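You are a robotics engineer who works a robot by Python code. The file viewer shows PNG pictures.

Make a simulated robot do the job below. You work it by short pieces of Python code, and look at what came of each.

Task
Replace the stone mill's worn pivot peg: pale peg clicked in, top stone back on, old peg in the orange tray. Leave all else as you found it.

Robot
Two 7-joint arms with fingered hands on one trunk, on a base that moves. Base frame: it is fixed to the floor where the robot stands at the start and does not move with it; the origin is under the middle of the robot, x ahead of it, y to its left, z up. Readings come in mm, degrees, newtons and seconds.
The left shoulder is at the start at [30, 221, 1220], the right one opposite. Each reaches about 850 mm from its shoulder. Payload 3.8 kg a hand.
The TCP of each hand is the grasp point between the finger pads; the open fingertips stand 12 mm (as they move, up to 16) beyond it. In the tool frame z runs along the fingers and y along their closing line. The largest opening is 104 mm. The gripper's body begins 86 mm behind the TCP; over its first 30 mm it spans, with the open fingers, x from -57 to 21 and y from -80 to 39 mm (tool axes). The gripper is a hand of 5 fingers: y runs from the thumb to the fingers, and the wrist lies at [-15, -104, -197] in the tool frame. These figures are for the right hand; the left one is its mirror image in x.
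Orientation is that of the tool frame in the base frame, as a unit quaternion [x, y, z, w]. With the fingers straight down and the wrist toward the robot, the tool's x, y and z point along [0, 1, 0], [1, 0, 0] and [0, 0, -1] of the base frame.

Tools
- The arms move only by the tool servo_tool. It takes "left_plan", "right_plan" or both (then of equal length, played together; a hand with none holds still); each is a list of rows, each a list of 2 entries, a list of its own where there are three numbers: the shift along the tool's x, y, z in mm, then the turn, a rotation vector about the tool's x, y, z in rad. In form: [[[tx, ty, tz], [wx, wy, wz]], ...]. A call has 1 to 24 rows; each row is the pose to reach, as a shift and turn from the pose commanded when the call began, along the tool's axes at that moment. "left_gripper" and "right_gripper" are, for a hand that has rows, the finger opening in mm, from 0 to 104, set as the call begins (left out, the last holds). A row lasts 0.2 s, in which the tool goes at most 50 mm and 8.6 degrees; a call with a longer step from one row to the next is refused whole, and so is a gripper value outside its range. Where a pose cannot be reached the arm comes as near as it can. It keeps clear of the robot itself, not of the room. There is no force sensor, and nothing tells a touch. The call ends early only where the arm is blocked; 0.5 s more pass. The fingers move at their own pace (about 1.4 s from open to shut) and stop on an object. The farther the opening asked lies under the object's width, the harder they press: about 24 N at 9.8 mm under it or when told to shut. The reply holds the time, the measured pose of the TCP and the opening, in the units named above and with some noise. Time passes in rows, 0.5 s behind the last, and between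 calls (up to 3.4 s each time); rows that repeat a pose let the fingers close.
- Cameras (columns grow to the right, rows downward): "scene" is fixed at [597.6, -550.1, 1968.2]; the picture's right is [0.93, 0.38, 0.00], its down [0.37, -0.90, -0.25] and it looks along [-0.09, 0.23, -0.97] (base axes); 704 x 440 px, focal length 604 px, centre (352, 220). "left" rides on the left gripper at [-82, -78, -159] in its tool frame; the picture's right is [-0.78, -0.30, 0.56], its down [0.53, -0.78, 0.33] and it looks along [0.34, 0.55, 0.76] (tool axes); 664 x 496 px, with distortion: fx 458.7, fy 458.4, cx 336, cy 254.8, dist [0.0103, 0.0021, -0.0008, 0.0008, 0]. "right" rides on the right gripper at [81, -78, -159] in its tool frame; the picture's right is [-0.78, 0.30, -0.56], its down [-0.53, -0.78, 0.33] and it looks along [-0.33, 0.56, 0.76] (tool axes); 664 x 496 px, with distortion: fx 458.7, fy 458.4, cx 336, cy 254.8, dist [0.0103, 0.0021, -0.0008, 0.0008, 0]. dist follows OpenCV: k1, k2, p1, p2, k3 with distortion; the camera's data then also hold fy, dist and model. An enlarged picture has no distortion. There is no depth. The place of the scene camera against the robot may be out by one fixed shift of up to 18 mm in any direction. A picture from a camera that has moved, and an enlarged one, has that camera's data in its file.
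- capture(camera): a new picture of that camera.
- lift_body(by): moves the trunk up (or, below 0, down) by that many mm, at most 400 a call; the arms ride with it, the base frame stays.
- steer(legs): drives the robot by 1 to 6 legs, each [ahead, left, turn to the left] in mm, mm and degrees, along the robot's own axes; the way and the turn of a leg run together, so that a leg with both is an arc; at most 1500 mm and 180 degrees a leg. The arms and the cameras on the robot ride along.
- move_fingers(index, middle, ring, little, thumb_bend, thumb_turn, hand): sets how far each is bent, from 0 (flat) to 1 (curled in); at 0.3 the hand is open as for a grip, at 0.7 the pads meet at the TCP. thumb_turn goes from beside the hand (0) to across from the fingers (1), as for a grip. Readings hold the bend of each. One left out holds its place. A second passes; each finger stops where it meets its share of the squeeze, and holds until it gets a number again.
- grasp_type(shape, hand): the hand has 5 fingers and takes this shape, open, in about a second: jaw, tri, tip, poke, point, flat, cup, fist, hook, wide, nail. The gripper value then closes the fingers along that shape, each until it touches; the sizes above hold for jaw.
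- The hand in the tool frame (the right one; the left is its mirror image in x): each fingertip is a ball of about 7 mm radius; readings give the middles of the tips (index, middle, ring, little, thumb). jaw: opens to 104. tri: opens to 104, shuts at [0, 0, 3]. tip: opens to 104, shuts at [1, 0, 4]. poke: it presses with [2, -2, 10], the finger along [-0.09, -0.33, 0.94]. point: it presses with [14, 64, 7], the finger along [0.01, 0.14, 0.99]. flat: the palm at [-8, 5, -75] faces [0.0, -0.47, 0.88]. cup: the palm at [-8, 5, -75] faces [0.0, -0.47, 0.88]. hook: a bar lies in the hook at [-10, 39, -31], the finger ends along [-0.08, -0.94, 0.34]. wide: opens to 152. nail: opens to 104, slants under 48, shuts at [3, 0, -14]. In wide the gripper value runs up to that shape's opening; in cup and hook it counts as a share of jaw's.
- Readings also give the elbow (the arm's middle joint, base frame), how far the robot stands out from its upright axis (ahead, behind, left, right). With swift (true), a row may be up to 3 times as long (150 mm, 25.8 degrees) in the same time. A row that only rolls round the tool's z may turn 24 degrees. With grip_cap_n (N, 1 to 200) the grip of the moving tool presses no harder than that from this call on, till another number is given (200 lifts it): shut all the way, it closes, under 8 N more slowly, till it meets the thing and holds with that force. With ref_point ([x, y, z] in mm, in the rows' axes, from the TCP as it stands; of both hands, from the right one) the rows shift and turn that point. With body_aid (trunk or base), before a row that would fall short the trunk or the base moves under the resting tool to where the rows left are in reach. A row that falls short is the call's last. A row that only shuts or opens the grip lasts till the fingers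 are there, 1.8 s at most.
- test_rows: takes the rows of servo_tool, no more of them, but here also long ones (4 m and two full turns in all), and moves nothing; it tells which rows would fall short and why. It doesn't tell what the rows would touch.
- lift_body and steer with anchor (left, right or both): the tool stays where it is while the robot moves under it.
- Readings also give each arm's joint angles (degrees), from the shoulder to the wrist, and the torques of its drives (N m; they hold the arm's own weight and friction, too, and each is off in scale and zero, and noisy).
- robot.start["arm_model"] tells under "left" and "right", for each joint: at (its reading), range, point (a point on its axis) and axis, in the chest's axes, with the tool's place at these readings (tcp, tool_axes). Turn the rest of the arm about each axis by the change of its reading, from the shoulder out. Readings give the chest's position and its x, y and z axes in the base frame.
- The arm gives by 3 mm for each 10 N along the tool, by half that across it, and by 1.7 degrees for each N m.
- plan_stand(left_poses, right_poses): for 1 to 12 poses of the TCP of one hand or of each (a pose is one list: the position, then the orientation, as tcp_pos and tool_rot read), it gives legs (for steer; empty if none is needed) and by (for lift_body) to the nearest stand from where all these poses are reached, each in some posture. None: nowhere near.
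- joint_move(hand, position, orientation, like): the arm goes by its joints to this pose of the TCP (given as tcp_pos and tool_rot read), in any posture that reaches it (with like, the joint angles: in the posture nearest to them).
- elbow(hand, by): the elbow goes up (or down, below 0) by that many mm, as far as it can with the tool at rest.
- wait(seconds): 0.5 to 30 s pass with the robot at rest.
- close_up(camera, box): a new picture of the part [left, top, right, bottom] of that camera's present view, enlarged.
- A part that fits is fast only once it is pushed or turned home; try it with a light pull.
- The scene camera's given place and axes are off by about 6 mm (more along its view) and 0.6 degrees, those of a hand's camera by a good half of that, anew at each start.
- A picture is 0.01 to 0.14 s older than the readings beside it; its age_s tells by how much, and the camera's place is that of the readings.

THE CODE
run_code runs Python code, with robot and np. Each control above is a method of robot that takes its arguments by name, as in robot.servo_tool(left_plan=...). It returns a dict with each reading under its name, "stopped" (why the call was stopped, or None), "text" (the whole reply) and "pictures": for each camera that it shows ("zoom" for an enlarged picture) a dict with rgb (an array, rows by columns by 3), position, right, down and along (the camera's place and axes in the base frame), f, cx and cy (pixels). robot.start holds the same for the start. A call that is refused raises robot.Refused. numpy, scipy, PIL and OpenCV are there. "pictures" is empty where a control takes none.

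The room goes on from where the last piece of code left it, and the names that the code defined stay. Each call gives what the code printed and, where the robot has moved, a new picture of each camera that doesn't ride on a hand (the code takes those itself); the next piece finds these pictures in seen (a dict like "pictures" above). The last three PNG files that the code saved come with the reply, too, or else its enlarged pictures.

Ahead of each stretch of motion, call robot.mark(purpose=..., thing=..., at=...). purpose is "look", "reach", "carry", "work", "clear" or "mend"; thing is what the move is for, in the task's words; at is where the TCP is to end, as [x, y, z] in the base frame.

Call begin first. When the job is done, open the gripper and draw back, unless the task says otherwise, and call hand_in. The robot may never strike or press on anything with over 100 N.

Request:
begin()

```text
The code runs in /workdir/runs/start0.
time_s: 0.0
left_tcp_pos: [488.2, -91.3, 1048.8]
left_tool_rot: [0.707, 0.707, -0.001, 0.001]
left_finger_gap: 103.5
left_shape: jaw
left_bend: [0.3, 0.3, 0.3, 0.3, 0.3, 0.97]
left_fingertips: [[-5.4, 58.6, 3.3], [11.2, 59.7, 3.7], [27.9, 60.4, 0.2], [43.5, 58.2, -19.0], [0.4, -59.7, 2.3]]
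left_joint angles: [53.4, -8.5, -45.7, 95.1, 3.2, -109.9, 47.4]
left_joint torques: [14.43, -6.08, 4.86, 5.01, -0.62, 0.44, -0.07]
left_elbow: [262.8, 156.9, 1049.3]
right_tcp_pos: [330.2, -370.3, 993.6]
right_tool_rot: [0.707, 0.707, 0.0, 0.0]
right_finger_gap: 103.7
right_shape: jaw
right_bend: [0.3, 0.3, 0.3, 0.3, 0.3, 0.97]
right_fingertips: [[5.6, 57.8, 2.5], [-11.3, 59.0, 4.5], [-27.9, 58.5, -0.1], [-43.5, 57.3, -19.2], [0.3, -58.7, 2.8]]
right_joint angles: [13.0, 144.1, -41.3, 142.6, 33.9, -8.1, 94.0]
right_joint torques: [4.47, 7.12, 3.36, -2.64, -0.14, -0.15, -0.08]
right_elbow: [19.6, -410.6, 1445.6]
trunk travel left (down, up): [-294.0, 163.0]
robot x, y, heading: [1.5, -1.1, -0.1]
stands out: [565.0, 385.0, 322.0, 479.0]
chest position: [-8.9, -0.4, 1222.3]
chest axes: [[0.9975, 0.0, -0.0711], [0.0, 1.0, 0.0001], [0.0711, -0.0001, 0.9975]]
at 0 s; pictures: scene
```

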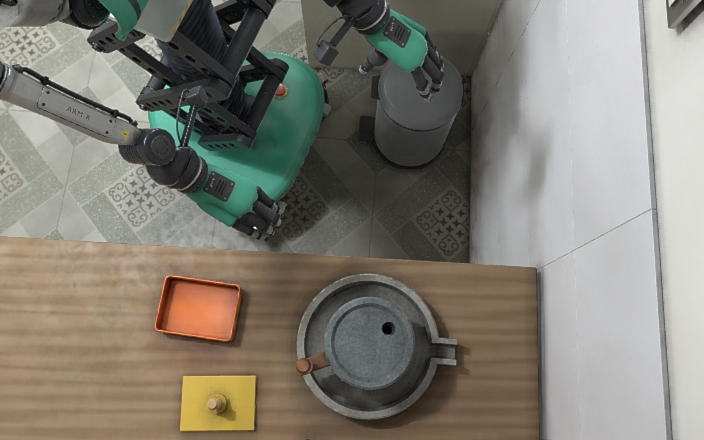

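```python
from PIL import Image
import json
print(robot.start.keys())
sc=robot.start['pictures']['scene']
print({k:v for k,v in sc.items() if k!='rgb'})
print(robot.start['arm_model'])
def save(p,name):
    Image.fromarray(p['rgb']).save(name)
r=robot.close_up(camera='scene',box=[280,255,480,435]); z1=r['pictures']['zoom']; save(z1,'z1.png'); print({k:v for k,v in z1.items() if k!='rgb'}, z1['rgb'].shape)
r=robot.close_up(camera='scene',box=[140,260,290,440]); z2=r['pictures']['zoom']; save(z2,'z2.png'); print({k:v for k,v in z2.items() if k!='rgb'}, z2['rgb'].shape)
r=robot.capture(camera='right'); save(r['pictures']['right'],'r0.png'); print({k:v for k,v in r['pictures']['right'].items() if k!='rgb'})
```

```text
dict_keys(['stopped', 'text', 'time_s', 'left_tcp_pos', 'left_tool_rot', 'left_finger_gap', 'left_shape', 'left_bend', 'left_fingertips', 'left_joint angles', 'left_joint torques', 'left_elbow', 'right_tcp_pos', 'right_tool_rot', 'right_finger_gap', 'right_shape', 'right_bend', 'right_fingertips', 'right_joint angles', 'right_joint torques', 'right_elbow', 'trunk travel left (down, up)', 'robot x, y, heading', 'stands out', 'chest position', 'chest axes', 'pictures', 'arm_model'])
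{'position': array([ 597.6, -550.1, 1968.2]), 'right': array([0.9252, 0.3796, 0.    ]), 'down': array([ 0.3677, -0.8962, -0.2484]), 'along': array([-0.0943,  0.2298, -0.9687]), 'f': 604.4, 'cx': 352.0, 'cy': 220.0, 'age_s': 0.12}
{'left': {'at': [53.43, -8.51, -45.72, 95.15, 3.18, -109.85, 47.36], 'range': [[-66.0, 170.0], [-23.0, 147.0], [-147.0, 147.0], [2.0, 144.0], [-164.0, 164.0], [-115.0, 115.0], [-172.0, 172.0]], 'point': [[39.8, 152.2, 0.2], [39.8, 221.2, 0.2], [109.4, 208.3, -51.4], [281.5, 157.1, -153.4], [332.9, 78.2, -98.3], [390.5, -76.1, 52.1], [426.6, -76.1, 10.6]], 'axis': [[0.0, -1.0, 0.0001], [0.5957, 0.0001, 0.8032], [-0.7943, 0.1481, 0.5892], [-0.5095, -0.6905, -0.5134], [-0.2582, 0.6919, -0.6743], [-0.5543, -0.6777, -0.4831], [-0.6565, -0.0007, 0.7543]], 'slides': [False, False, False, False, False, False, False], 'tcp': [508.6, -90.9, -137.3], 'tool_axes': [[-0.0008, 1.0, 0.0003], [0.9975, 0.0008, 0.0704], [0.0704, 0.0003, -0.9975]]}, 'right': {'at': [12.97, 144.1, -41.28, 142.56, 33.94, -8.14, 93.99], 'range': [[-66.0, 170.0], [-23.0, 147.0], [-147.0, 147.0], [2.0, 144.0], [-164.0, 164.0], [-115.0, 115.0], [-172.0, 172.0]], 'point': [[39.8, -151.9, 0.3], [39.8, -221.0, 0.3], [23.8, -272.3, 69.4], [10.9, -408.0, 224.6], [94.3, -416.3, 154.9], [237.6, -384.9, -13.1], [273.7, -385.0, -54.6]], 'axis': [[0.0, -1.0, 0.0001], [-0.9745, 0.0, -0.2246], [-0.1819, -0.5863, 0.7894], [0.5439, 0.6088, 0.5775], [0.6424, 0.1406, -0.7533], [0.7527, 0.0692, 0.6548], [0.6564, -0.0007, -0.7544]], 'slides': [False, False, False, False, False, False, False], 'tcp': [355.6, -370.1, -202.6], 'tool_axes': [[0.0007, 1.0, -0.0003], [0.9975, -0.0007, 0.0702], [0.0702, -0.0003, -0.9975]]}}
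{'position': array([ 597.6, -550.1, 1968.2]), 'right': array([0.9252, 0.3796, 0.    ]), 'down': array([ 0.3677, -0.8962, -0.2484]), 'along': array([-0.0943,  0.2298, -0.9687]), 'f': 1477.5, 'cx': 283.6, 'cy': -85.6, 'age_s': 0.12} (440, 704, 3)
{'position': array([ 597.6, -550.1, 1968.2]), 'right': array([0.9252, 0.3796, 0.    ]), 'down': array([ 0.3677, -0.8962, -0.2484]), 'along': array([-0.0943,  0.2298, -0.9687]), 'f': 1477.5, 'cx': 686.9, 'cy': -97.8, 'age_s': 0.12} (440, 704, 3)
{'position': array([ 252. , -288.6, 1153.9]), 'right': array([ 0.2958, -0.7762,  0.5569]), 'down': array([-0.7781, -0.5339, -0.3309]), 'along': array([ 0.5541, -0.3355, -0.7618]), 'f': 458.7, 'cx': 336.0, 'cy': 254.8, 'fy': 458.4, 'dist': array([ 0.0103,  0.0021, -0.0008,  0.0008,  0.    ]), 'model': 'radial', 'age_s': 0.045}
at 0 s; pictures: z1.png, z2.png, r0.png
```

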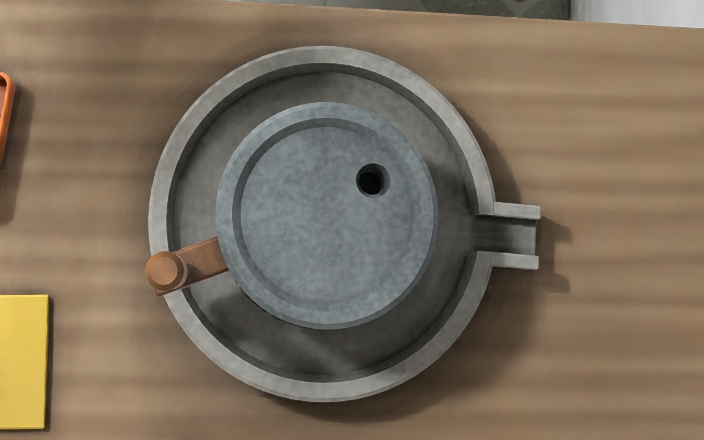

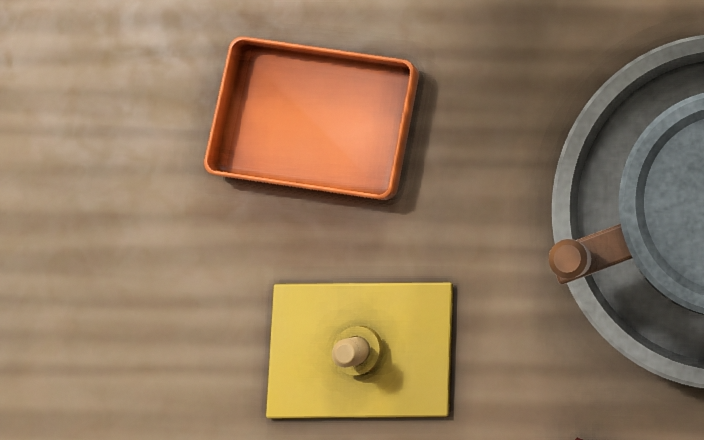

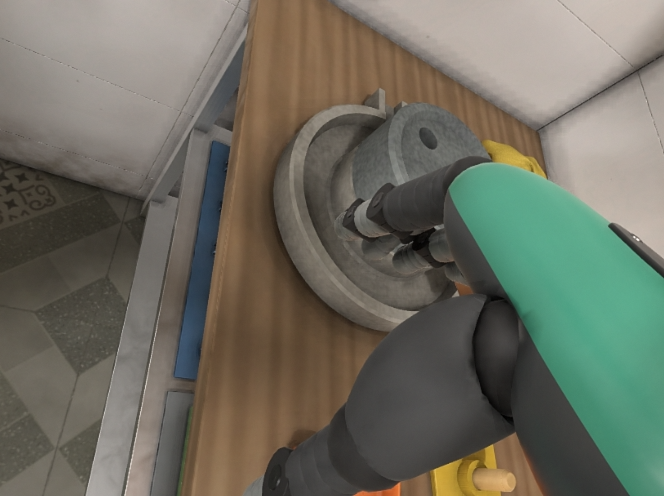

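```python
r0=r['pictures']['right']
r=robot.capture(camera='left'); l0=r['pictures']['left']; save(l0,'l0.png'); print({k:v for k,v in l0.items() if k!='rgb'})
r=robot.close_up(camera='right',box=[260,70,560,340]); z3=r['pictures']['zoom']; save(z3,'z3.png'); print({k:v for k,v in z3.items() if k!='rgb'})
r=robot.close_up(camera='right',box=[410,420,540,496]); z4=r['pictures']['zoom']; save(z4,'z4.png'); print({k:v for k,v in z4.items() if k!='rgb'})
```

```text
{'position': array([ 411.3, -171.6, 1207.7]), 'right': array([-0.2969, -0.776 , -0.5565]), 'down': array([-0.7767,  0.5352, -0.332 ]), 'along': array([ 0.5555,  0.3337, -0.7616]), 'f': 458.7, 'cx': 336.0, 'cy': 254.8, 'fy': 458.4, 'dist': array([ 0.0103,  0.0021, -0.0008,  0.0008,  0.    ]), 'model': 'radial', 'age_s': 0.032}
{'position': array([ 252. , -288.6, 1153.9]), 'right': array([ 0.2958, -0.7762,  0.5569]), 'down': array([-0.7781, -0.5339, -0.3309]), 'along': array([ 0.5541, -0.3355, -0.7618]), 'f': 846.9, 'cx': 196.1, 'cy': 340.4, 'age_s': 0.045}
{'position': array([ 252. , -288.6, 1153.9]), 'right': array([ 0.2958, -0.7762,  0.5569]), 'down': array([-0.7781, -0.5339, -0.3309]), 'along': array([ 0.5541, -0.3355, -0.7618]), 'f': 2353.8, 'cx': -378.3, 'cy': -791.9, 'age_s': 0.045}
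at 0 s; pictures: l0.png, z3.png, z4.png
```

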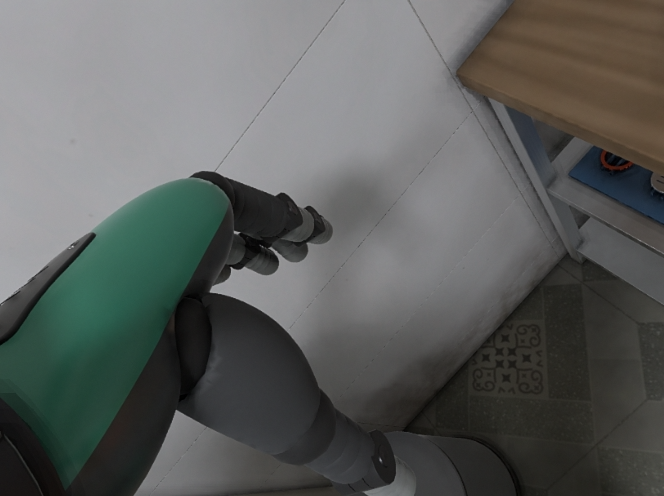

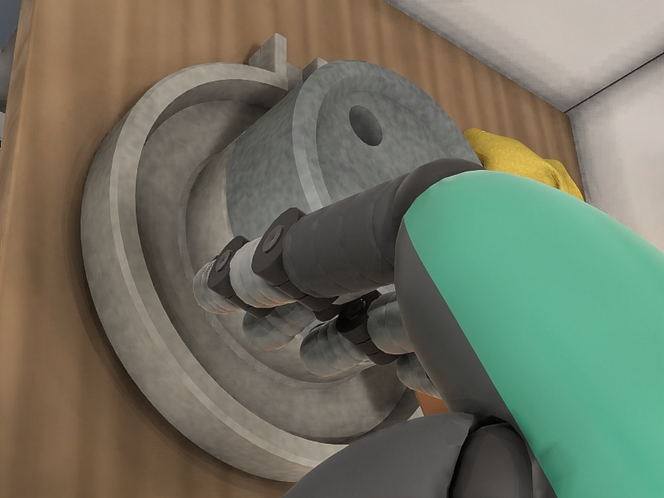

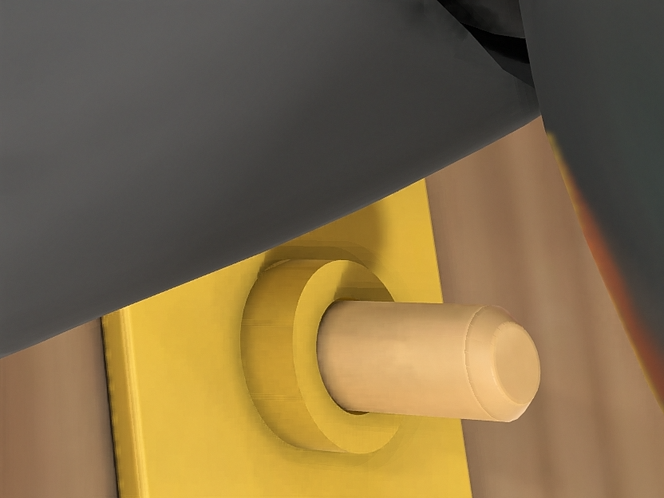

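```python
import cv2
from scipy.spatial.transform import Rotation as Rot
np.set_printoptions(precision=1,suppress=True)
def ray(p,u,v):
    if 'dist' in p and p.get('dist') is not None:
        K=np.array([[p['f'],0,p['cx']],[0,p['fy'],p['cy']],[0,0,1]])
        x,y=cv2.undistortPoints(np.array([[[u,v]]],float),K,np.array(p['dist']))[0,0]
    else:
        x=(u-p['cx'])/p['f']; y=(v-p['cy'])/p['f']
    d=p['right']*x+p['down']*y+p['along']
    return np.array(p['position'],float), d/np.linalg.norm(d)
def tri(*obs):
    A=np.zeros((3,3));b=np.zeros(3);rs=[]
    for p,u,v in obs:
        o,d=ray(p,u,v);M=np.eye(3)-np.outer(d,d);A+=M;b+=M@o;rs.append((o,d))
    X=np.linalg.solve(A,b)
    return X,[round(float(np.linalg.norm(np.cross(X-o,d))),1) for o,d in rs]
def onz(p,u,v,z):
    o,d=ray(p,u,v); return o+d*(z-o[2])/d[2]
def proj(p,X):
    d=np.array(X,float)-p['position']; c=np.array([d@p['right'],d@p['down'],d@p['along']])
    if 'dist' in p and p.get('dist') is not None:
        K=np.array([[p['f'],0,p['cx']],[0,p['fy'],p['cy']],[0,0,1]])
        return cv2.projectPoints(c[None],np.zeros(3),np.zeros(3),K,np.array(p['dist']))[0][0,0]
    return np.array([p['cx']+p['f']*c[0]/c[2],p['cy']+p['f']*c[1]/c[2]])
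print('peg top',tri((z2,344,354),(z4,516,362)))
print('hole',tri((z1,372.5,180),(z3,366,125)))
print('table corner',tri((sc,538,267),(l0,457,73)))
print('spout near outer',tri((z1,541,206),(z3,277,33)))
print('mat corner',tri((z2,452,282),(z4,425,178)))
r=robot.close_up(camera='scene',box=[290,335,350,385]); z5=r['pictures']['zoom']; save(z5,'z5.png')
r=robot.close_up(camera='scene',box=[190,380,250,425]); z6=r['pictures']['zoom']; save(z6,'z6.png')
r=robot.close_up(camera='right',box=[330,85,500,215]); z7=r['pictures']['zoom']; save(z7,'z7.png')
```

```text
peg top (array([ 382.5, -694.8,  829.1]), [0.8, 0.8])
hole (array([ 626.8, -452.9,  892.5]), [0.1, 0.1])
table corner (array([ 863.1, -215.5,  762.9]), [3.5, 3.5])
spout near outer (array([ 756.2, -414.6,  810.7]), [0.1, 0.1])
mat corner (array([ 416.4, -628.3,  846.8]), [24.5, 24.5])
at 0 s; pictures: z5.png, z6.png, z7.png
```

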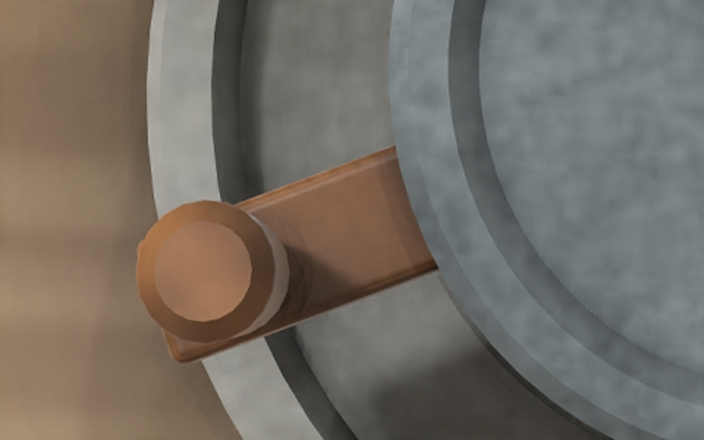

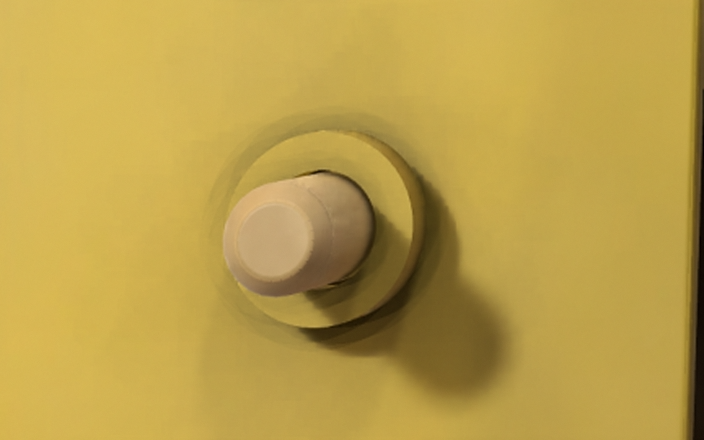

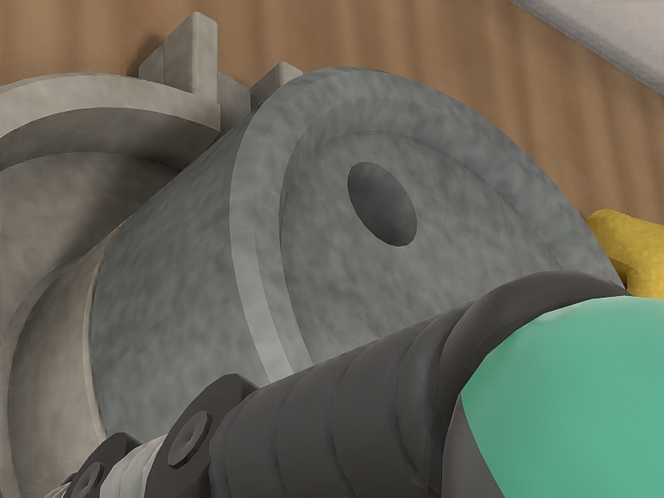

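```python
from scipy.optimize import least_squares
def circ_fit(obs,x0,fixz=None):
    # obs: list of (pic,u,v); fit horizontal circle cx,cy,z,r
    def res(x):
        z=x[2] if fixz is None else fixz
        return [np.linalg.norm(onz(p,u,v,z)[:2]-x[:2])-x[3] for p,u,v in obs]
    s=least_squares(res,x0); return s.x, np.abs(s.fun).max()
top=[(z1,216,215),(z1,327,102),(z1,434,215),(z1,327,325),(z1,248,136),(z1,403,137),(z1,249,292),(z1,403,293)]
top+=[(z7,230,215),(z7,250,120),(z7,340,68),(z7,450,105),(z7,550,180),(z7,600,240),(z7,240,290),(z7,265,370)]
print('top rim',circ_fit(top,[620,-490,900,80]))
rim=[(z1,149,220),(z1,322,45),(z1,322,398),(z1,200,97),(z1,445,97),(z1,200,345),(z1,446,345),(z3,112,200),(z3,140,110),(z3,220,64),(z3,140,320),(z3,230,425)]
print('basin rim',circ_fit(rim,[620,-490,810,140]))
for z in (750,760,770):
    print(z,'edge',onz(sc,0,237,z),onz(sc,538,267,z),onz(r0,255,0,z),onz(r0,178,490,z), onz(l0,457,73,z), onz(l0,663,165,z))
zt=762
print('tray',[onz(z2,u,v,zt+25) for u,v in [(234,37),(419,62),(394,200),(204,172)]])
print('mat',[onz(z2,u,v,zt+6) for u,v in [(274,284),(452,282),(448,416),(266,417)]])
print('wall floor',onz(sc,470,262,0),onz(sc,472,75,0),'cab',onz(sc,310,67,0),onz(sc,470,75,0))
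print('bin bottom',onz(sc,410,167,0),onz(sc,375,135,0),onz(sc,448,135,0))
for z in (300,400,500): print('bin top',z,onz(sc,421,131,z),onz(sc,379,90,z),onz(sc,463,90,z))
print('base',[onz(sc,u,v,250) for u,v in [(325,100),(300,175),(240,228),(150,125),(280,55)]])
for z in (900,930,960,990): print('knob',z,onz(z5,205,271,z))
```

```text
top rim (array([ 603.6, -486.4,  896.3,   78.7]), np.float64(4.048139637482734))
basin rim (array([ 603.1, -486. ,  808.3,  133. ]), np.float64(2.635275119887865))
750 edge [-180.  -570.7  750. ] [ 867.6 -208.7  750. ] [ 808.5 -231.   750. ] [ 271.5 -411.6  750. ] [ 873.5 -219.7  750. ] [ 619.5 -305.4  750. ]
760 edge [-173.6 -570.5  760. ] [ 865.4 -211.5  760. ] [ 794.7 -232.4  760. ] [ 271.  -408.6  760. ] [ 863.4 -218.6  760. ] [ 615.  -302.5  760. ]
770 edge [-167.2 -570.3  770. ] [ 863.2 -214.3  770. ] [ 780.9 -233.8  770. ] [ 270.5 -405.5  770. ] [ 853.3 -217.6  770. ] [ 610.4 -299.5  770. ]
tray [array([ 187.3, -512.4,  787. ]), array([ 333.9, -474.1,  787. ]), array([ 361.5, -580.3,  787. ]), array([ 213.7, -617.6,  787. ])]
mat [array([ 298. , -675.4,  768. ]), array([ 426.9, -620.9,  768. ]), array([ 465.6, -713. ,  768. ]), array([ 336.3, -766.9,  768. ])]
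wall floor [820.9 -67.7   0. ] [600.2 576.1   0. ] cab [ 50.8 384.8   0. ] [593.5 573.3   0. ]
bin bottom [519.1 166.6   0. ] [364.  230.4   0. ] [599.6 327.   -0. ]
bin top 300 [521.  174.9 300. ] [356.9 251.  300. ] [591.3 347.1 300. ]
bin top 400 [525.6 131.4 400. ] [371.3 203.  400. ] [591.7 293.4 400. ]
bin top 500 [530.2  88.  500. ] [385.8 154.9 500. ] [592.  239.6 500. ]
base [array([207.7, 180.2, 250. ]), array([233.6, -73. , 250. ]), array([ 136.4, -289.2,  250. ]), array([-255. ,  -99.5,  250. ]), array([ 16.1, 268.6, 250. ])]
knob 900 [ 514.4 -567.7  900. ]
knob 930 [ 516.7 -567.2  930. ]
knob 960 [ 519.  -566.7  960. ]
knob 990 [ 521.4 -566.2  990. ]
at 0 s; pictures: none, as the robot has not moved
```

```python
ang=np.radians(19.06)
T=np.array([np.cos(ang),np.sin(ang),0]); N=np.array([np.sin(ang),-np.cos(ang),0]); Z=np.array([0,0,1.])
def tn(X): return np.array([X@T,X@N,X[2]])
def fromtn(t,n,z): return t*T+n*N+z*Z
print('back corner',tn(onz(r0,539,130,762)),tn(onz(r0,548,178,762)))
print('yellow',[tn(onz(r0,u,v,775)) for u,v in [(484,141),(510,147),(535,160),(545,177)]])
print('dark',tn(onz(sc,308,439,770)))
def oncyl(p,u,v,c,R):
    o,d=ray(p,u,v); a=d[:2]@d[:2]; b=2*d[:2]@(o[:2]-c); cc=(o[:2]-c)@(o[:2]-c)-R*R
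    s=(-b-np.sqrt(b*b-4*a*cc))/(2*a); return o+s*d
for u,v in [(93,300),(92,360),(100,420),(105,255)]:
    try: print('seam',oncyl(z7,u,v,np.array([603.5,-486.3]),79))
    except Exception as e: print(e)
r=robot.close_up(camera='right',box=[450,100,600,210]); z8=r['pictures']['zoom']; save(z8,'z8.png')
r=robot.close_up(camera='scene',box=[130,0,490,260]); z9=r['pictures']['zoom']; save(z9,'z9.png')
r=robot.close_up(camera='scene',box=[270,385,390,440]); z10=r['pictures']['zoom']; save(z10,'z10.png')
```

```text
back corner [ 761.1 1085.9  762. ] [ 646.9 1084.8  762. ]
yellow [array([634. , 887.1, 775. ]), array([653.5, 957.4, 775. ]), array([ 656.5, 1028.6,  775. ]), array([ 628.7, 1051.2,  775. ])]
dark [309.5 835.7 770. ]
seam [ 588.3 -408.8  838.1]
seam [ 570.  -414.8  838.4]
seam [ 555.6 -423.5  837.4]
seam [ 605.9 -407.3  837.2]
at 0 s; pictures: z8.png, z9.png, z10.png
```

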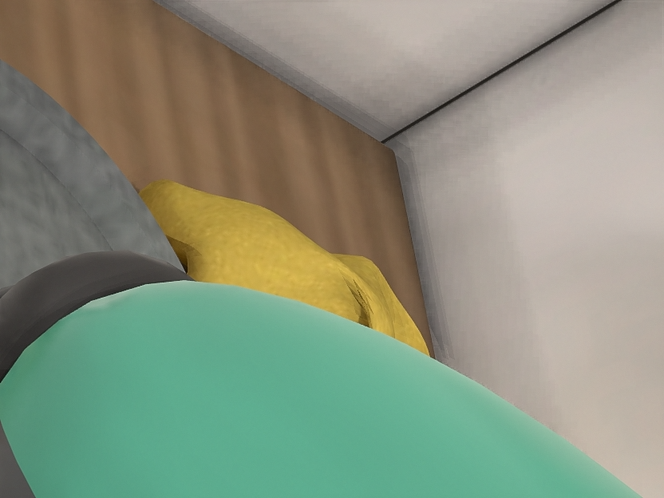

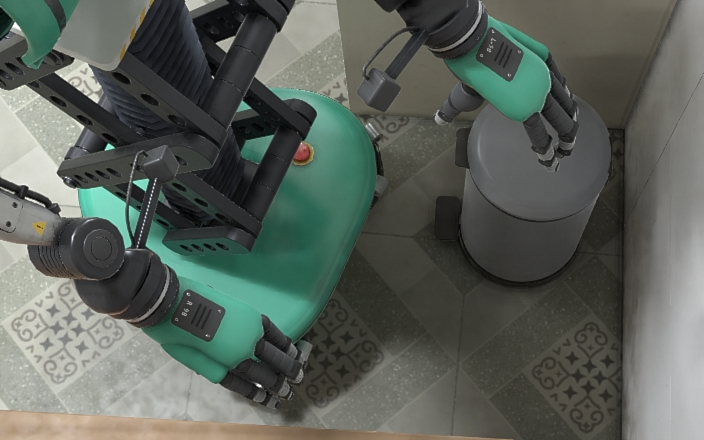

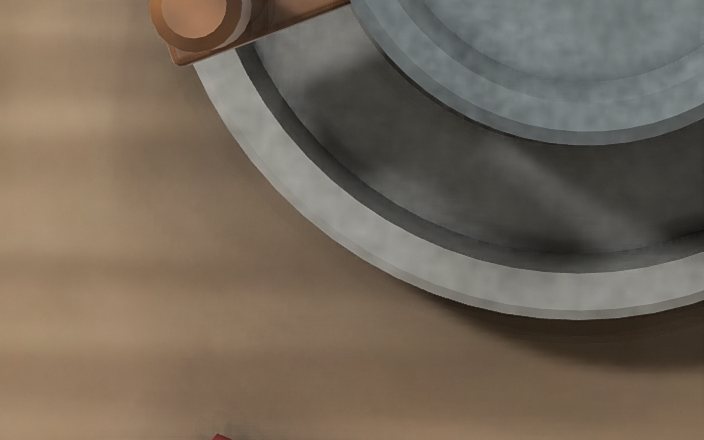

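```python
for z in (100,180,250):
    print(z,[onz(z9,u,v,z)[:2] for u,v in [(290,88),(340,103),(370,135),(379,175),(368,220),(335,290),(305,335),(80,195),(85,230),(130,300),(383,128),(387,185),(308,348)]])
print('pedal',[onz(z9,u,v,25)[:2] for u,v in [(437,197),(436,238),(460,240)]])
print('bin',[onz(z9,u,v,10)[:2] for u,v in [(458,235),(520,286),(480,275),(575,260)]])
print('cab',[onz(z9,u,v,0)[:2] for u,v in [(350,115),(450,120),(620,128)]])
AM=robot.start['arm_model']
def fk_chest(side,q):
    m=AM[side]; R=np.eye(3); p=np.zeros(3); pts=[];axs=[]
    for i in range(7):
        a=np.array(m['axis'][i]); a=a/np.linalg.norm(a); c=np.array(m['point'][i])
        pts.append(R@c+p); axs.append(R@a)
        Ri=Rot.from_rotvec(a*np.radians(q[i]-m['at'][i])).as_matrix()
        p=p+R@(c-Ri@c); R=R@Ri
    return R@np.array(m['tcp'])+p, R@np.array(m['tool_axes']).T, np.array(pts), np.array(axs)
S=robot.start
Rc=np.array(S['chest axes']).T; pc=np.array(S['chest position'])
for s in ('left','right'):
    p,R,pts,ax=fk_chest(s,S[s+'_joint angles']); print(s,Rc@p+pc,np.round(Rc@R,2).tolist())
print('upper/fore',np.linalg.norm(pts[3]-pts[1]),np.linalg.norm(pts[5]-pts[3]))
r=robot.close_up(camera='scene',box=[280,50,420,190]); z11=r['pictures']['zoom']; save(z11,'z11.png')
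r=robot.close_up(camera='scene',box=[140,130,310,250]); z12=r['pictures']['zoom']; save(z12,'z12.png')
r=robot.close_up(camera='scene',box=[300,0,470,110]); z13=r['pictures']['zoom']; save(z13,'z13.png')
```

```text
100 [array([-60.4, 341.8]), array([ 46.9, 349.4]), array([130.8, 307. ]), array([181.4, 233.7]), array([198.8, 137.2]), array([196.7, -20. ]), array([ 180. , -124.4]), array([-347.7,  -29.8]), array([-304.9,  -92.1]), array([-159.4, -188. ]), array([148.9, 331.1]), array([204.5, 219.9]), array([ 195.7, -145.8])]
180 [array([-32.3, 303.6]), array([ 70.5, 310.8]), array([150.8, 270.3]), array([199.3, 200.1]), array([215.9, 107.8]), array([213.9, -42.7]), array([ 197.8, -142.7]), array([-307.2,  -52. ]), array([-266.2, -111.7]), array([-127. , -203.5]), array([168.2, 293.4]), array([221.3, 186.9]), array([ 212.9, -163.1])]
250 [array([ -7.6, 270.2]), array([ 91.1, 277.1]), array([168.3, 238.2]), array([214.9, 170.7]), array([230.8,  82. ]), array([228.9, -62.5]), array([ 213.5, -158.6]), array([-271.8,  -71.5]), array([-232.4, -128.9]), array([ -98.6, -217. ]), array([185. , 260.4]), array([236. , 158.1]), array([ 227.9, -178.2])]
pedal [array([293.9, 265.1]), array([325.8, 181.1]), array([372.5, 195.6])]
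bin [array([362.9, 209.9]), array([519.8, 155.2]), array([436.4, 146.4]), array([603.3, 249.8])]
cab [array([ 48.3, 379.7]), array([249.1, 449.4]), array([588.9, 568.7])]
left [ 488.6  -91.  1048.6] [[-0.0, 1.0, -0.0], [1.0, 0.0, 0.0], [0.0, -0.0, -1.0]]
right [ 331.2 -370.1  994.9] [[-0.0, 1.0, -0.0], [1.0, 0.0, 0.0], [0.0, -0.0, -1.0]]
upper/fore 293.4530637066239 329.283750233006
at 0 s; pictures: z11.png, z12.png, z13.png
```

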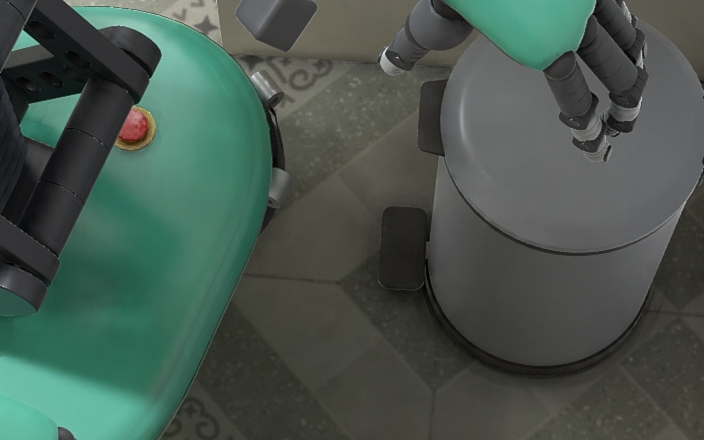

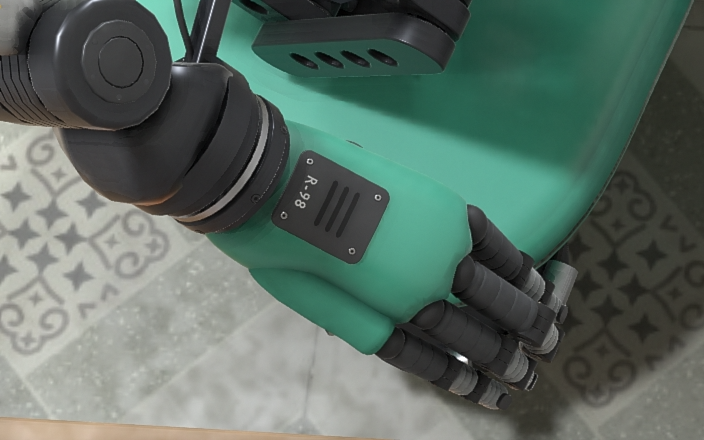

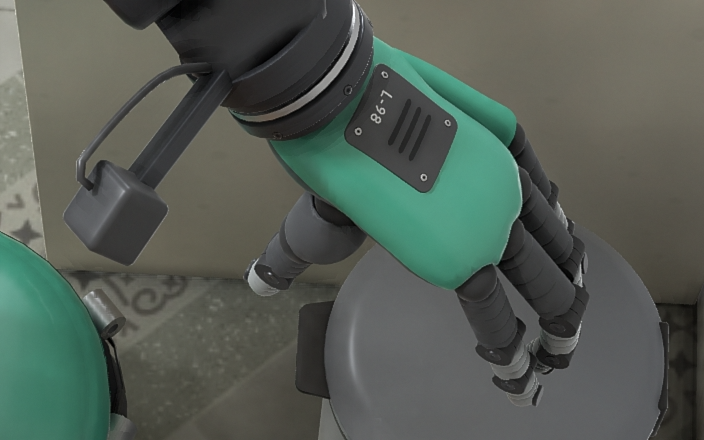

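```python
from matplotlib.path import Path as MP
```

```text
Traceback (most recent call last):
  File "code7", line 2, in <module>
    from matplotlib.path import Path as MP
ModuleNotFoundError: No module named 'matplotlib'
at 0 s; pictures: none, as the robot has not moved
```

```python
half=[(232,0),(232,170),(205,265),(145,322),(0,312),(-160,235),(-320,135),(-385,55),(-385,0)]
poly=np.array(half+[(x,-y) for x,y in half[::-1]],np.float32)
obst=[(294,265),(326,181),(372,195),(310,223),(48,380),(150,415),(249,449)]+[(480+130*np.cos(a),280+130*np.sin(a)) for a in np.linspace(0,6.28,24)]
def sim_legs(legs):
    x=np.array([1.5,-1.1]);h=np.radians(-0.1);worst=[1e9,1e9]
    for a,l,tu in legs:
        n=60
        for i in range(n):
            hm=h+np.radians(tu)/n/2
            x=x+np.array([[np.cos(hm),-np.sin(hm)],[np.sin(hm),np.cos(hm)]])@np.array([a,l])/n; h+=np.radians(tu)/n
            P=(poly@np.array([[np.cos(h),np.sin(h)],[-np.sin(h),np.cos(h)]])+x).astype(np.float32)
            worst[0]=min(worst[0],min(-cv2.pointPolygonTest(P,(float(o[0]),float(o[1])),True) for o in obst))
            worst[1]=min(worst[1],482-(P@N[:2]).max())
    return tn(np.r_[x,0])[:2],np.degrees(h),np.round(worst)
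def arc_to(t0,n0,turn):
    X=fromtn(t0,n0,0)[:2]-[1.5,-1.1]; th=np.radians(turn); k=np.sin(th/2)/(th/2); c,s=np.cos(th/2),np.sin(th/2)
    v=np.array([[c,s],[-s,c]])@X/k; return [v[0],v[1],turn]
for t0,n0 in [(130,190),(100,190),(70,190),(50,190),(100,170),(70,160)]:
    L=[arc_to(t0,n0,-70.8)]; print(t0,n0,np.round(L),sim_legs(L))
def frame(beta,yaw,side):
    # yaw: closing line turned left from N ; beta: wrist tilted outward about the closing line
    y=N*np.cos(np.radians(yaw))+T*np.sin(np.radians(yaw)); u=np.cross(Z,y); b=np.radians(beta)*(1 if side=='left' else -1)
    z=-u*np.sin(b)-Z*np.cos(b); x=np.cross(y,z); return np.c_[x,y,z]
def ik(side,P,R,chest,q0,w=0.0,qref=None):
    pc,Rc=chest; rg=np.array(AM[side]['range']); mid=rg.mean(1); hw=(rg[:,1]-rg[:,0])/2
    def res(q):
        p,Rr,_,_=fk_chest(side,q)
        return np.r_[Rc@p+pc-P, 300*Rot.from_matrix(R.T@Rc@Rr).as_rotvec(), 2*((q-mid)/hw)**3, (w*(q-qref) if qref is not None else [])]
    s=least_squares(res,np.clip(q0,rg[:,0]+1,rg[:,1]-1),bounds=(rg[:,0],rg[:,1]))
    p,Rr,pts,_=fk_chest(side,s.x)
    return s.x,np.linalg.norm(s.fun[:6]),tn(Rc@pts[3]+pc)
def chest_at(t0,n0):
    Rh=Rot.from_euler('z',-70.84,degrees=True).as_matrix(); return fromtn(t0,n0,0)+Rh@np.array([-10,0,1222.]),Rh@Rc
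ch=chest_at(90,185)
C=fromtn(411.5,656.6,0); U=fromtn(0.914,-0.407,0); PK=fromtn(-150,600,0)-C-76*Z
H=fromtn(303,705,925)
LP=[('stone',C+22*U+880*Z,frame(60,24,'left')),('park',C+22*U+880*Z+PK,frame(60,24,'left')),('old',C+855*Z,frame(0,0,'left')),('tray',fromtn(80,605,790),frame(0,0,'left')),('new',fromtn(134,781,815),frame(0,0,'left'))]
RP=[('handle',H,frame(40,10,'right')),('park',H+PK,frame(40,10,'right'))]
for side,PP in (('left',LP),('right',RP)):
    for q0 in (S[side+'_joint angles'],[30,30,0,80,0,0,0]):
        q=np.array(q0,float); print(side,'from',q)
        for nm,P,R in PP:
            q,e,el=ik(side,P,R,ch,q); print('  ',nm,q,round(e,1),el)
```

```text
130 190 [[244.  -5. -71.]] (array([129.7, 190.2]), np.float64(-70.90000000000009), array([-34.,  60.]))
100 190 [[225. -31. -71.]] (array([ 99.7, 190.2]), np.float64(-70.90000000000009), array([-23.,  60.]))
70 190 [[206. -57. -71.]] (array([ 69.7, 190.1]), np.float64(-70.90000000000009), array([-13.,  60.]))
50 190 [[194. -74. -71.]] (array([ 49.7, 190.1]), np.float64(-70.90000000000009), array([-6., 60.]))
100 170 [[208. -19. -71.]] (array([ 99.7, 170.2]), np.float64(-70.90000000000009), array([-25.,  80.]))
70 160 [[180. -38. -71.]] (array([ 69.7, 160.1]), np.float64(-70.90000000000009), array([-13.,  88.]))
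left from [  53.4   -8.5  -45.7   95.1    3.2 -109.9   47.4]
   stone [-11.7  24.2  24.6 101.5  81.3 -50.2  10.7] 0.0 [442.2 169.2 960.6]
   park [  9.6  -2.7 -60.1  82.7 -51.3 -39.9 133.7] 0.0 [272.  257.3 931.7]
   old [ 29.2  73.7 -46.9 112.7  40.7 -48.9  47.7] 0.0 [ 585.5  275.8 1134.9]
   tray [ 27.1  18.7 -60.9 104.5  -3.5 -81.5  62.9] 0.0 [380.8 338.6 962.8]
   new [ 56.9  19.2 -70.2  73.8  24.1 -63.1  58.4] 0.0 [ 381.5  447.3 1055.4]
left from [30. 30.  0. 80.  0.  0.  0.]
   stone [-11.7  24.2  24.6 101.5  81.3 -50.2  10.7] 0.0 [442.2 169.2 960.6]
   park [  9.6  -2.7 -60.1  82.7 -51.3 -39.9 133.7] 0.0 [272.  257.3 931.7]
   old [ 29.2  73.7 -46.9 112.7  40.7 -48.9  47.7] 0.0 [ 585.5  275.8 1134.9]
   tray [ 27.1  18.7 -60.9 104.5  -3.5 -81.5  62.9] 0.0 [380.8 338.6 962.8]
   new [ 56.9  19.2 -70.2  73.8  24.1 -63.1  58.4] 0.0 [ 381.5  447.3 1055.4]
right from [ 13.  144.1 -41.3 142.6  33.9  -8.1  94. ]
   handle [-66.  147.   54.1 113.8  30.  -19.  134.1] 170.7 [-269.4  463.8 1291.1]
   park [-63.4 123.    7.7  81.9  40.2  40.5  98.4] 0.0 [-373.5  376.6 1254.5]
right from [30. 30.  0. 80.  0.  0.  0.]
   handle [ 61.4   7.3 -74.3  77.8  38.7 -42.6  76.5] 0.0 [-139.2  466.3 1068. ]
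   park [  5.3  46.1   4.2  81.9  94.2 -65.1 -16.7] 0.0 [-342.7  249.2 1019.1]
at 0 s; pictures: none, as the robot has not moved
```

```python
def two_legs(t0,n0,X1,turn1,turn=-70.84):
    def leg(X,h,tu):
        th=np.radians(tu); k=np.sinc(th/2/np.pi); a=np.radians(h)+th/2
        v=np.array([[np.cos(a),np.sin(a)],[-np.sin(a),np.cos(a)]])@X/k; return [round(float(v[0]),1),round(float(v[1]),1),round(float(tu),2)]
    X=fromtn(t0,n0,0)[:2]-[1.5,-1.1]
    return [leg(np.array(X1),-0.1,turn1),leg(X-np.array(X1),-0.1+turn1,turn-turn1)]
out=[]
for x1 in (-20,0,15,30):
  for y1 in (-50,-70,-90):
    for tu in (-20,-30,-40):
        L=two_legs(50,175,(x1,y1),tu); a=sim_legs(L); out.append((min(a[2]),x1,y1,tu,L,a))
out.sort(key=lambda o:-o[0])
for o in out[:8]: print(o)
ch=chest_at(50,175)
for side,PP in (('left',LP),('right',RP)):
    q=np.array([30,30,0,80,0,0,0],float)
    for nm,P,R in PP:
        q,e,el=ik(side,P,R,ch,q); print(side,nm,q,round(e,1),el)
def pose(P,R): return [float(v) for v in P]+[float(v) for v in Rot.from_matrix(R).as_quat()]
r=robot.plan_stand(left_poses=[pose(P,R) for _,P,R in LP],right_poses=[pose(P,R) for _,P,R in RP]); print(r['text'])
```

```text
(np.float64(67.0), -20, -90, -30, [[4.2, -93.2, -30.0], [125.5, 59.2, -40.84]], (array([ 49.9, 175. ]), np.float64(-70.93999999999993), array([67., 73.])))
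(np.float64(64.0), -20, -70, -30, [[-1.1, -73.6, -30.0], [141.3, 46.3, -40.84]], (array([ 50. , 174.9]), np.float64(-70.93999999999993), array([64., 75.])))
(np.float64(61.0), -20, -90, -20, [[-3.9, -92.6, -20.0], [131.8, 48.7, -50.84]], (array([ 50.1, 175. ]), np.float64(-70.94), array([68., 61.])))
(np.float64(59.0), -20, -90, -40, [[12.4, -93.3, -40.0], [118.8, 69.3, -30.84]], (array([ 50., 175.]), np.float64(-70.93999999999994), array([59., 75.])))
(np.float64(58.0), -20, -50, -30, [[-6.4, -54.1, -30.0], [157.1, 33.3, -40.84]], (array([ 50., 175.]), np.float64(-70.93999999999993), array([58., 75.])))
(np.float64(58.0), -20, -70, -20, [[-7.5, -72.8, -20.0], [146.5, 34.2, -50.84]], (array([ 50., 175.]), np.float64(-70.94), array([58., 74.])))
(np.float64(57.0), 0, -90, -30, [[23.7, -87.9, -30.0], [112.5, 43.5, -40.84]], (array([ 50. , 174.9]), np.float64(-70.93999999999993), array([57., 67.])))
(np.float64(56.0), -20, -70, -40, [[5.4, -74.1, -40.0], [135.5, 57.9, -30.84]], (array([ 50.1, 175. ]), np.float64(-70.93999999999994), array([56., 75.])))
left stone [ -6.8  26.1  27.3  93.7  84.5 -54.6   6.1] 0.0 [411.9 181.5 962.8]
left park [  5.4   1.2 -53.8  88.8 -47.5 -35.5 126.5] 0.0 [253.6 228.5 927.5]
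left old [ 27.4  75.5 -43.9 107.4  47.3 -44.5  40.2] 0.0 [ 549.   260.1 1142.7]
left tray [ 26.9  25.3 -58.7 107.4   0.4 -78.7  61.8] 0.0 [373.3 325.1 972.1]
left new [ 55.5  23.4 -67.   74.4  25.8 -60.9  53.9] 0.0 [ 362.5  429.4 1054.7]
right handle [ 66.   -0.7 -78.6  66.9  41.3 -39.1  78. ] 0.0 [-137.7  465.1 1087.4]
right park [  6.3  44.8   0.1  86.2  90.9 -61.4 -11.3] 0.0 [-376.8  243.2 1013.8]
legs: [[75.0, -150.0, 0.0], [0.0, 0.0, -60.0]]
by: -100.0
at 0 s; pictures: scene
```

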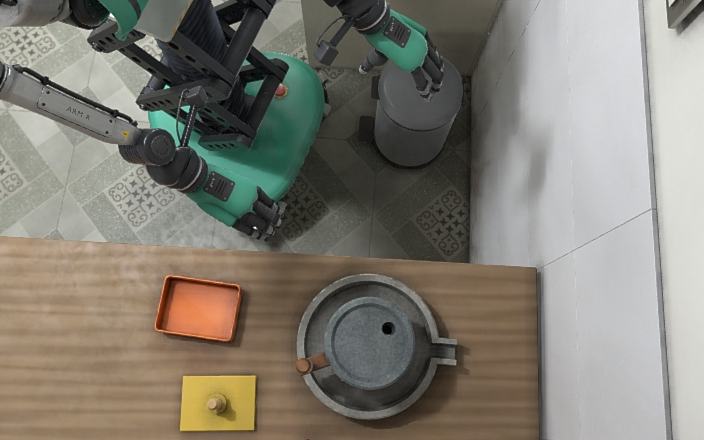

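```python
L=two_legs(50,175,(-15,-85),-30); print(L,sim_legs(L))
robot.mark(purpose='reach',thing='top stone of the mill',at=[float(v) for v in C+22*U+880*Z])
r=robot.steer(legs=L); print(r['text']); last=r
l1=robot.capture(camera='left')['pictures']['left']; save(l1,'l1.png')
r1=robot.capture(camera='right')['pictures']['right']; save(r1,'r1.png')
```

```text
[[7.7, -87.0, -30.0], [126.2, 52.1, -40.84]] (array([ 50., 175.]), np.float64(-70.93999999999993), array([64., 75.]))
time_s: 3.9
left_tcp_pos: [175.8, -637.4, 1049.6]
left_tool_rot: [0.986, 0.166, 0.0, 0.0]
left_finger_gap: 103.5
left_shape: jaw
left_bend: [0.3, 0.3, 0.3, 0.3, 0.3, 0.97]
left_fingertips: [[-5.4, 58.6, 3.3], [11.2, 59.7, 3.7], [27.9, 60.4, 0.2], [43.5, 58.2, -19.0], [0.4, -59.7, 2.3]]
left_joint angles: [53.4, -8.5, -45.7, 95.2, 3.2, -109.9, 47.4]
left_joint torques: [13.83, -5.4, 4.39, 5.29, -0.59, 0.53, -0.04]
left_elbow: [331.9, -342.3, 1046.8]
right_tcp_pos: [-139.8, -579.9, 995.5]
right_tool_rot: [0.986, 0.166, -0.001, 0.0]
right_finger_gap: 103.7
right_shape: jaw
right_bend: [0.3, 0.3, 0.3, 0.3, 0.3, 0.97]
right_fingertips: [[5.6, 57.8, 2.5], [-11.3, 59.0, 4.5], [-27.9, 58.5, -0.1], [-43.5, 57.3, -19.2], [0.3, -58.7, 2.8]]
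right_joint angles: [13.0, 144.1, -41.3, 142.6, 34.0, -8.1, 94.0]
right_joint torques: [4.05, 7.51, 3.44, -2.53, -0.14, -0.18, -0.06]
right_elbow: [-278.7, -297.6, 1446.7]
trunk travel left (down, up): [-294.0, 162.0]
robot x, y, heading: [104.4, -144.5, -71.0]
stands out: [564.0, 372.0, 347.0, 479.0]
chest position: [98.6, -136.1, 1223.2]
chest axes: [[0.3263, -0.9427, -0.0704], [0.945, 0.3271, 0.0001], [0.0229, -0.0666, 0.9975]]
at 4 s; pictures: scene, l1.png, r1.png
```

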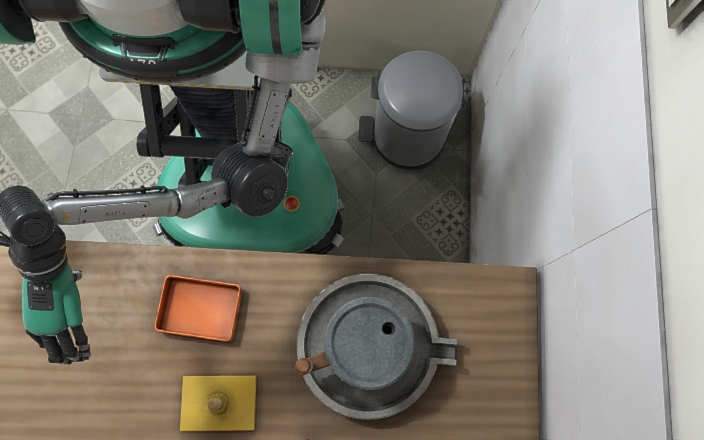

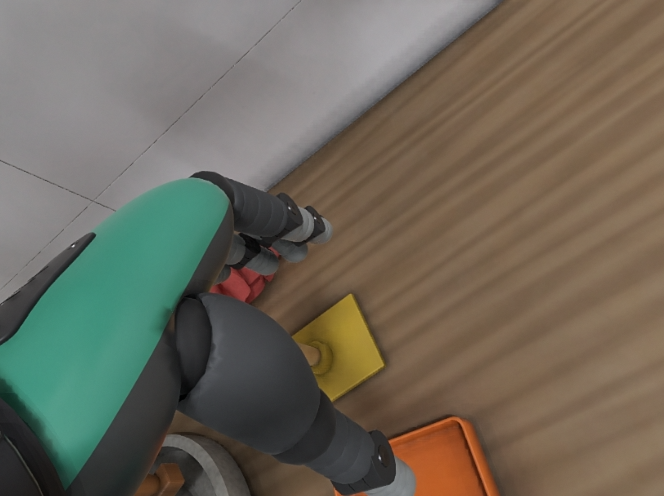

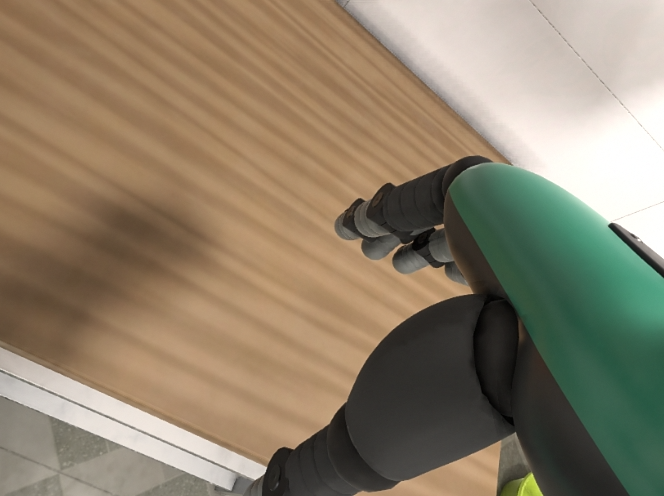

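```python
def zoom(cam,box,name):
    p=robot.close_up(camera=cam,box=[int(v) for v in box])['pictures']['zoom']; save(p,name); return p
z14=zoom('left',[120,410,270,496],'z14.png')
z15=zoom('left',[270,280,500,496],'z15.png')
z16=zoom('scene',[0,240,130,380],'z16.png')
print(proj(z14,fromtn(303,705,945)),proj(z14,fromtn(303,705,880)))
for tip in last['left_fingertips']:
    Rl=Rot.from_quat(last['left_tool_rot']).as_matrix(); X=Rl@tip+last['left_tcp_pos']; print(proj(z16,X),proj(l1,X))
```

```text
[-138.2  446.8] [138.7 426.3]
[192.6 378.1] [314.9 228. ]
[227.4 382.5] [289.8 244.9]
[259.  385.9] [261.  259.2]
[275.4 382.1] [212.1 266.9]
[245.9 130.2] [392.3 487.7]
at 4 s; pictures: z14.png, z15.png, z16.png
```

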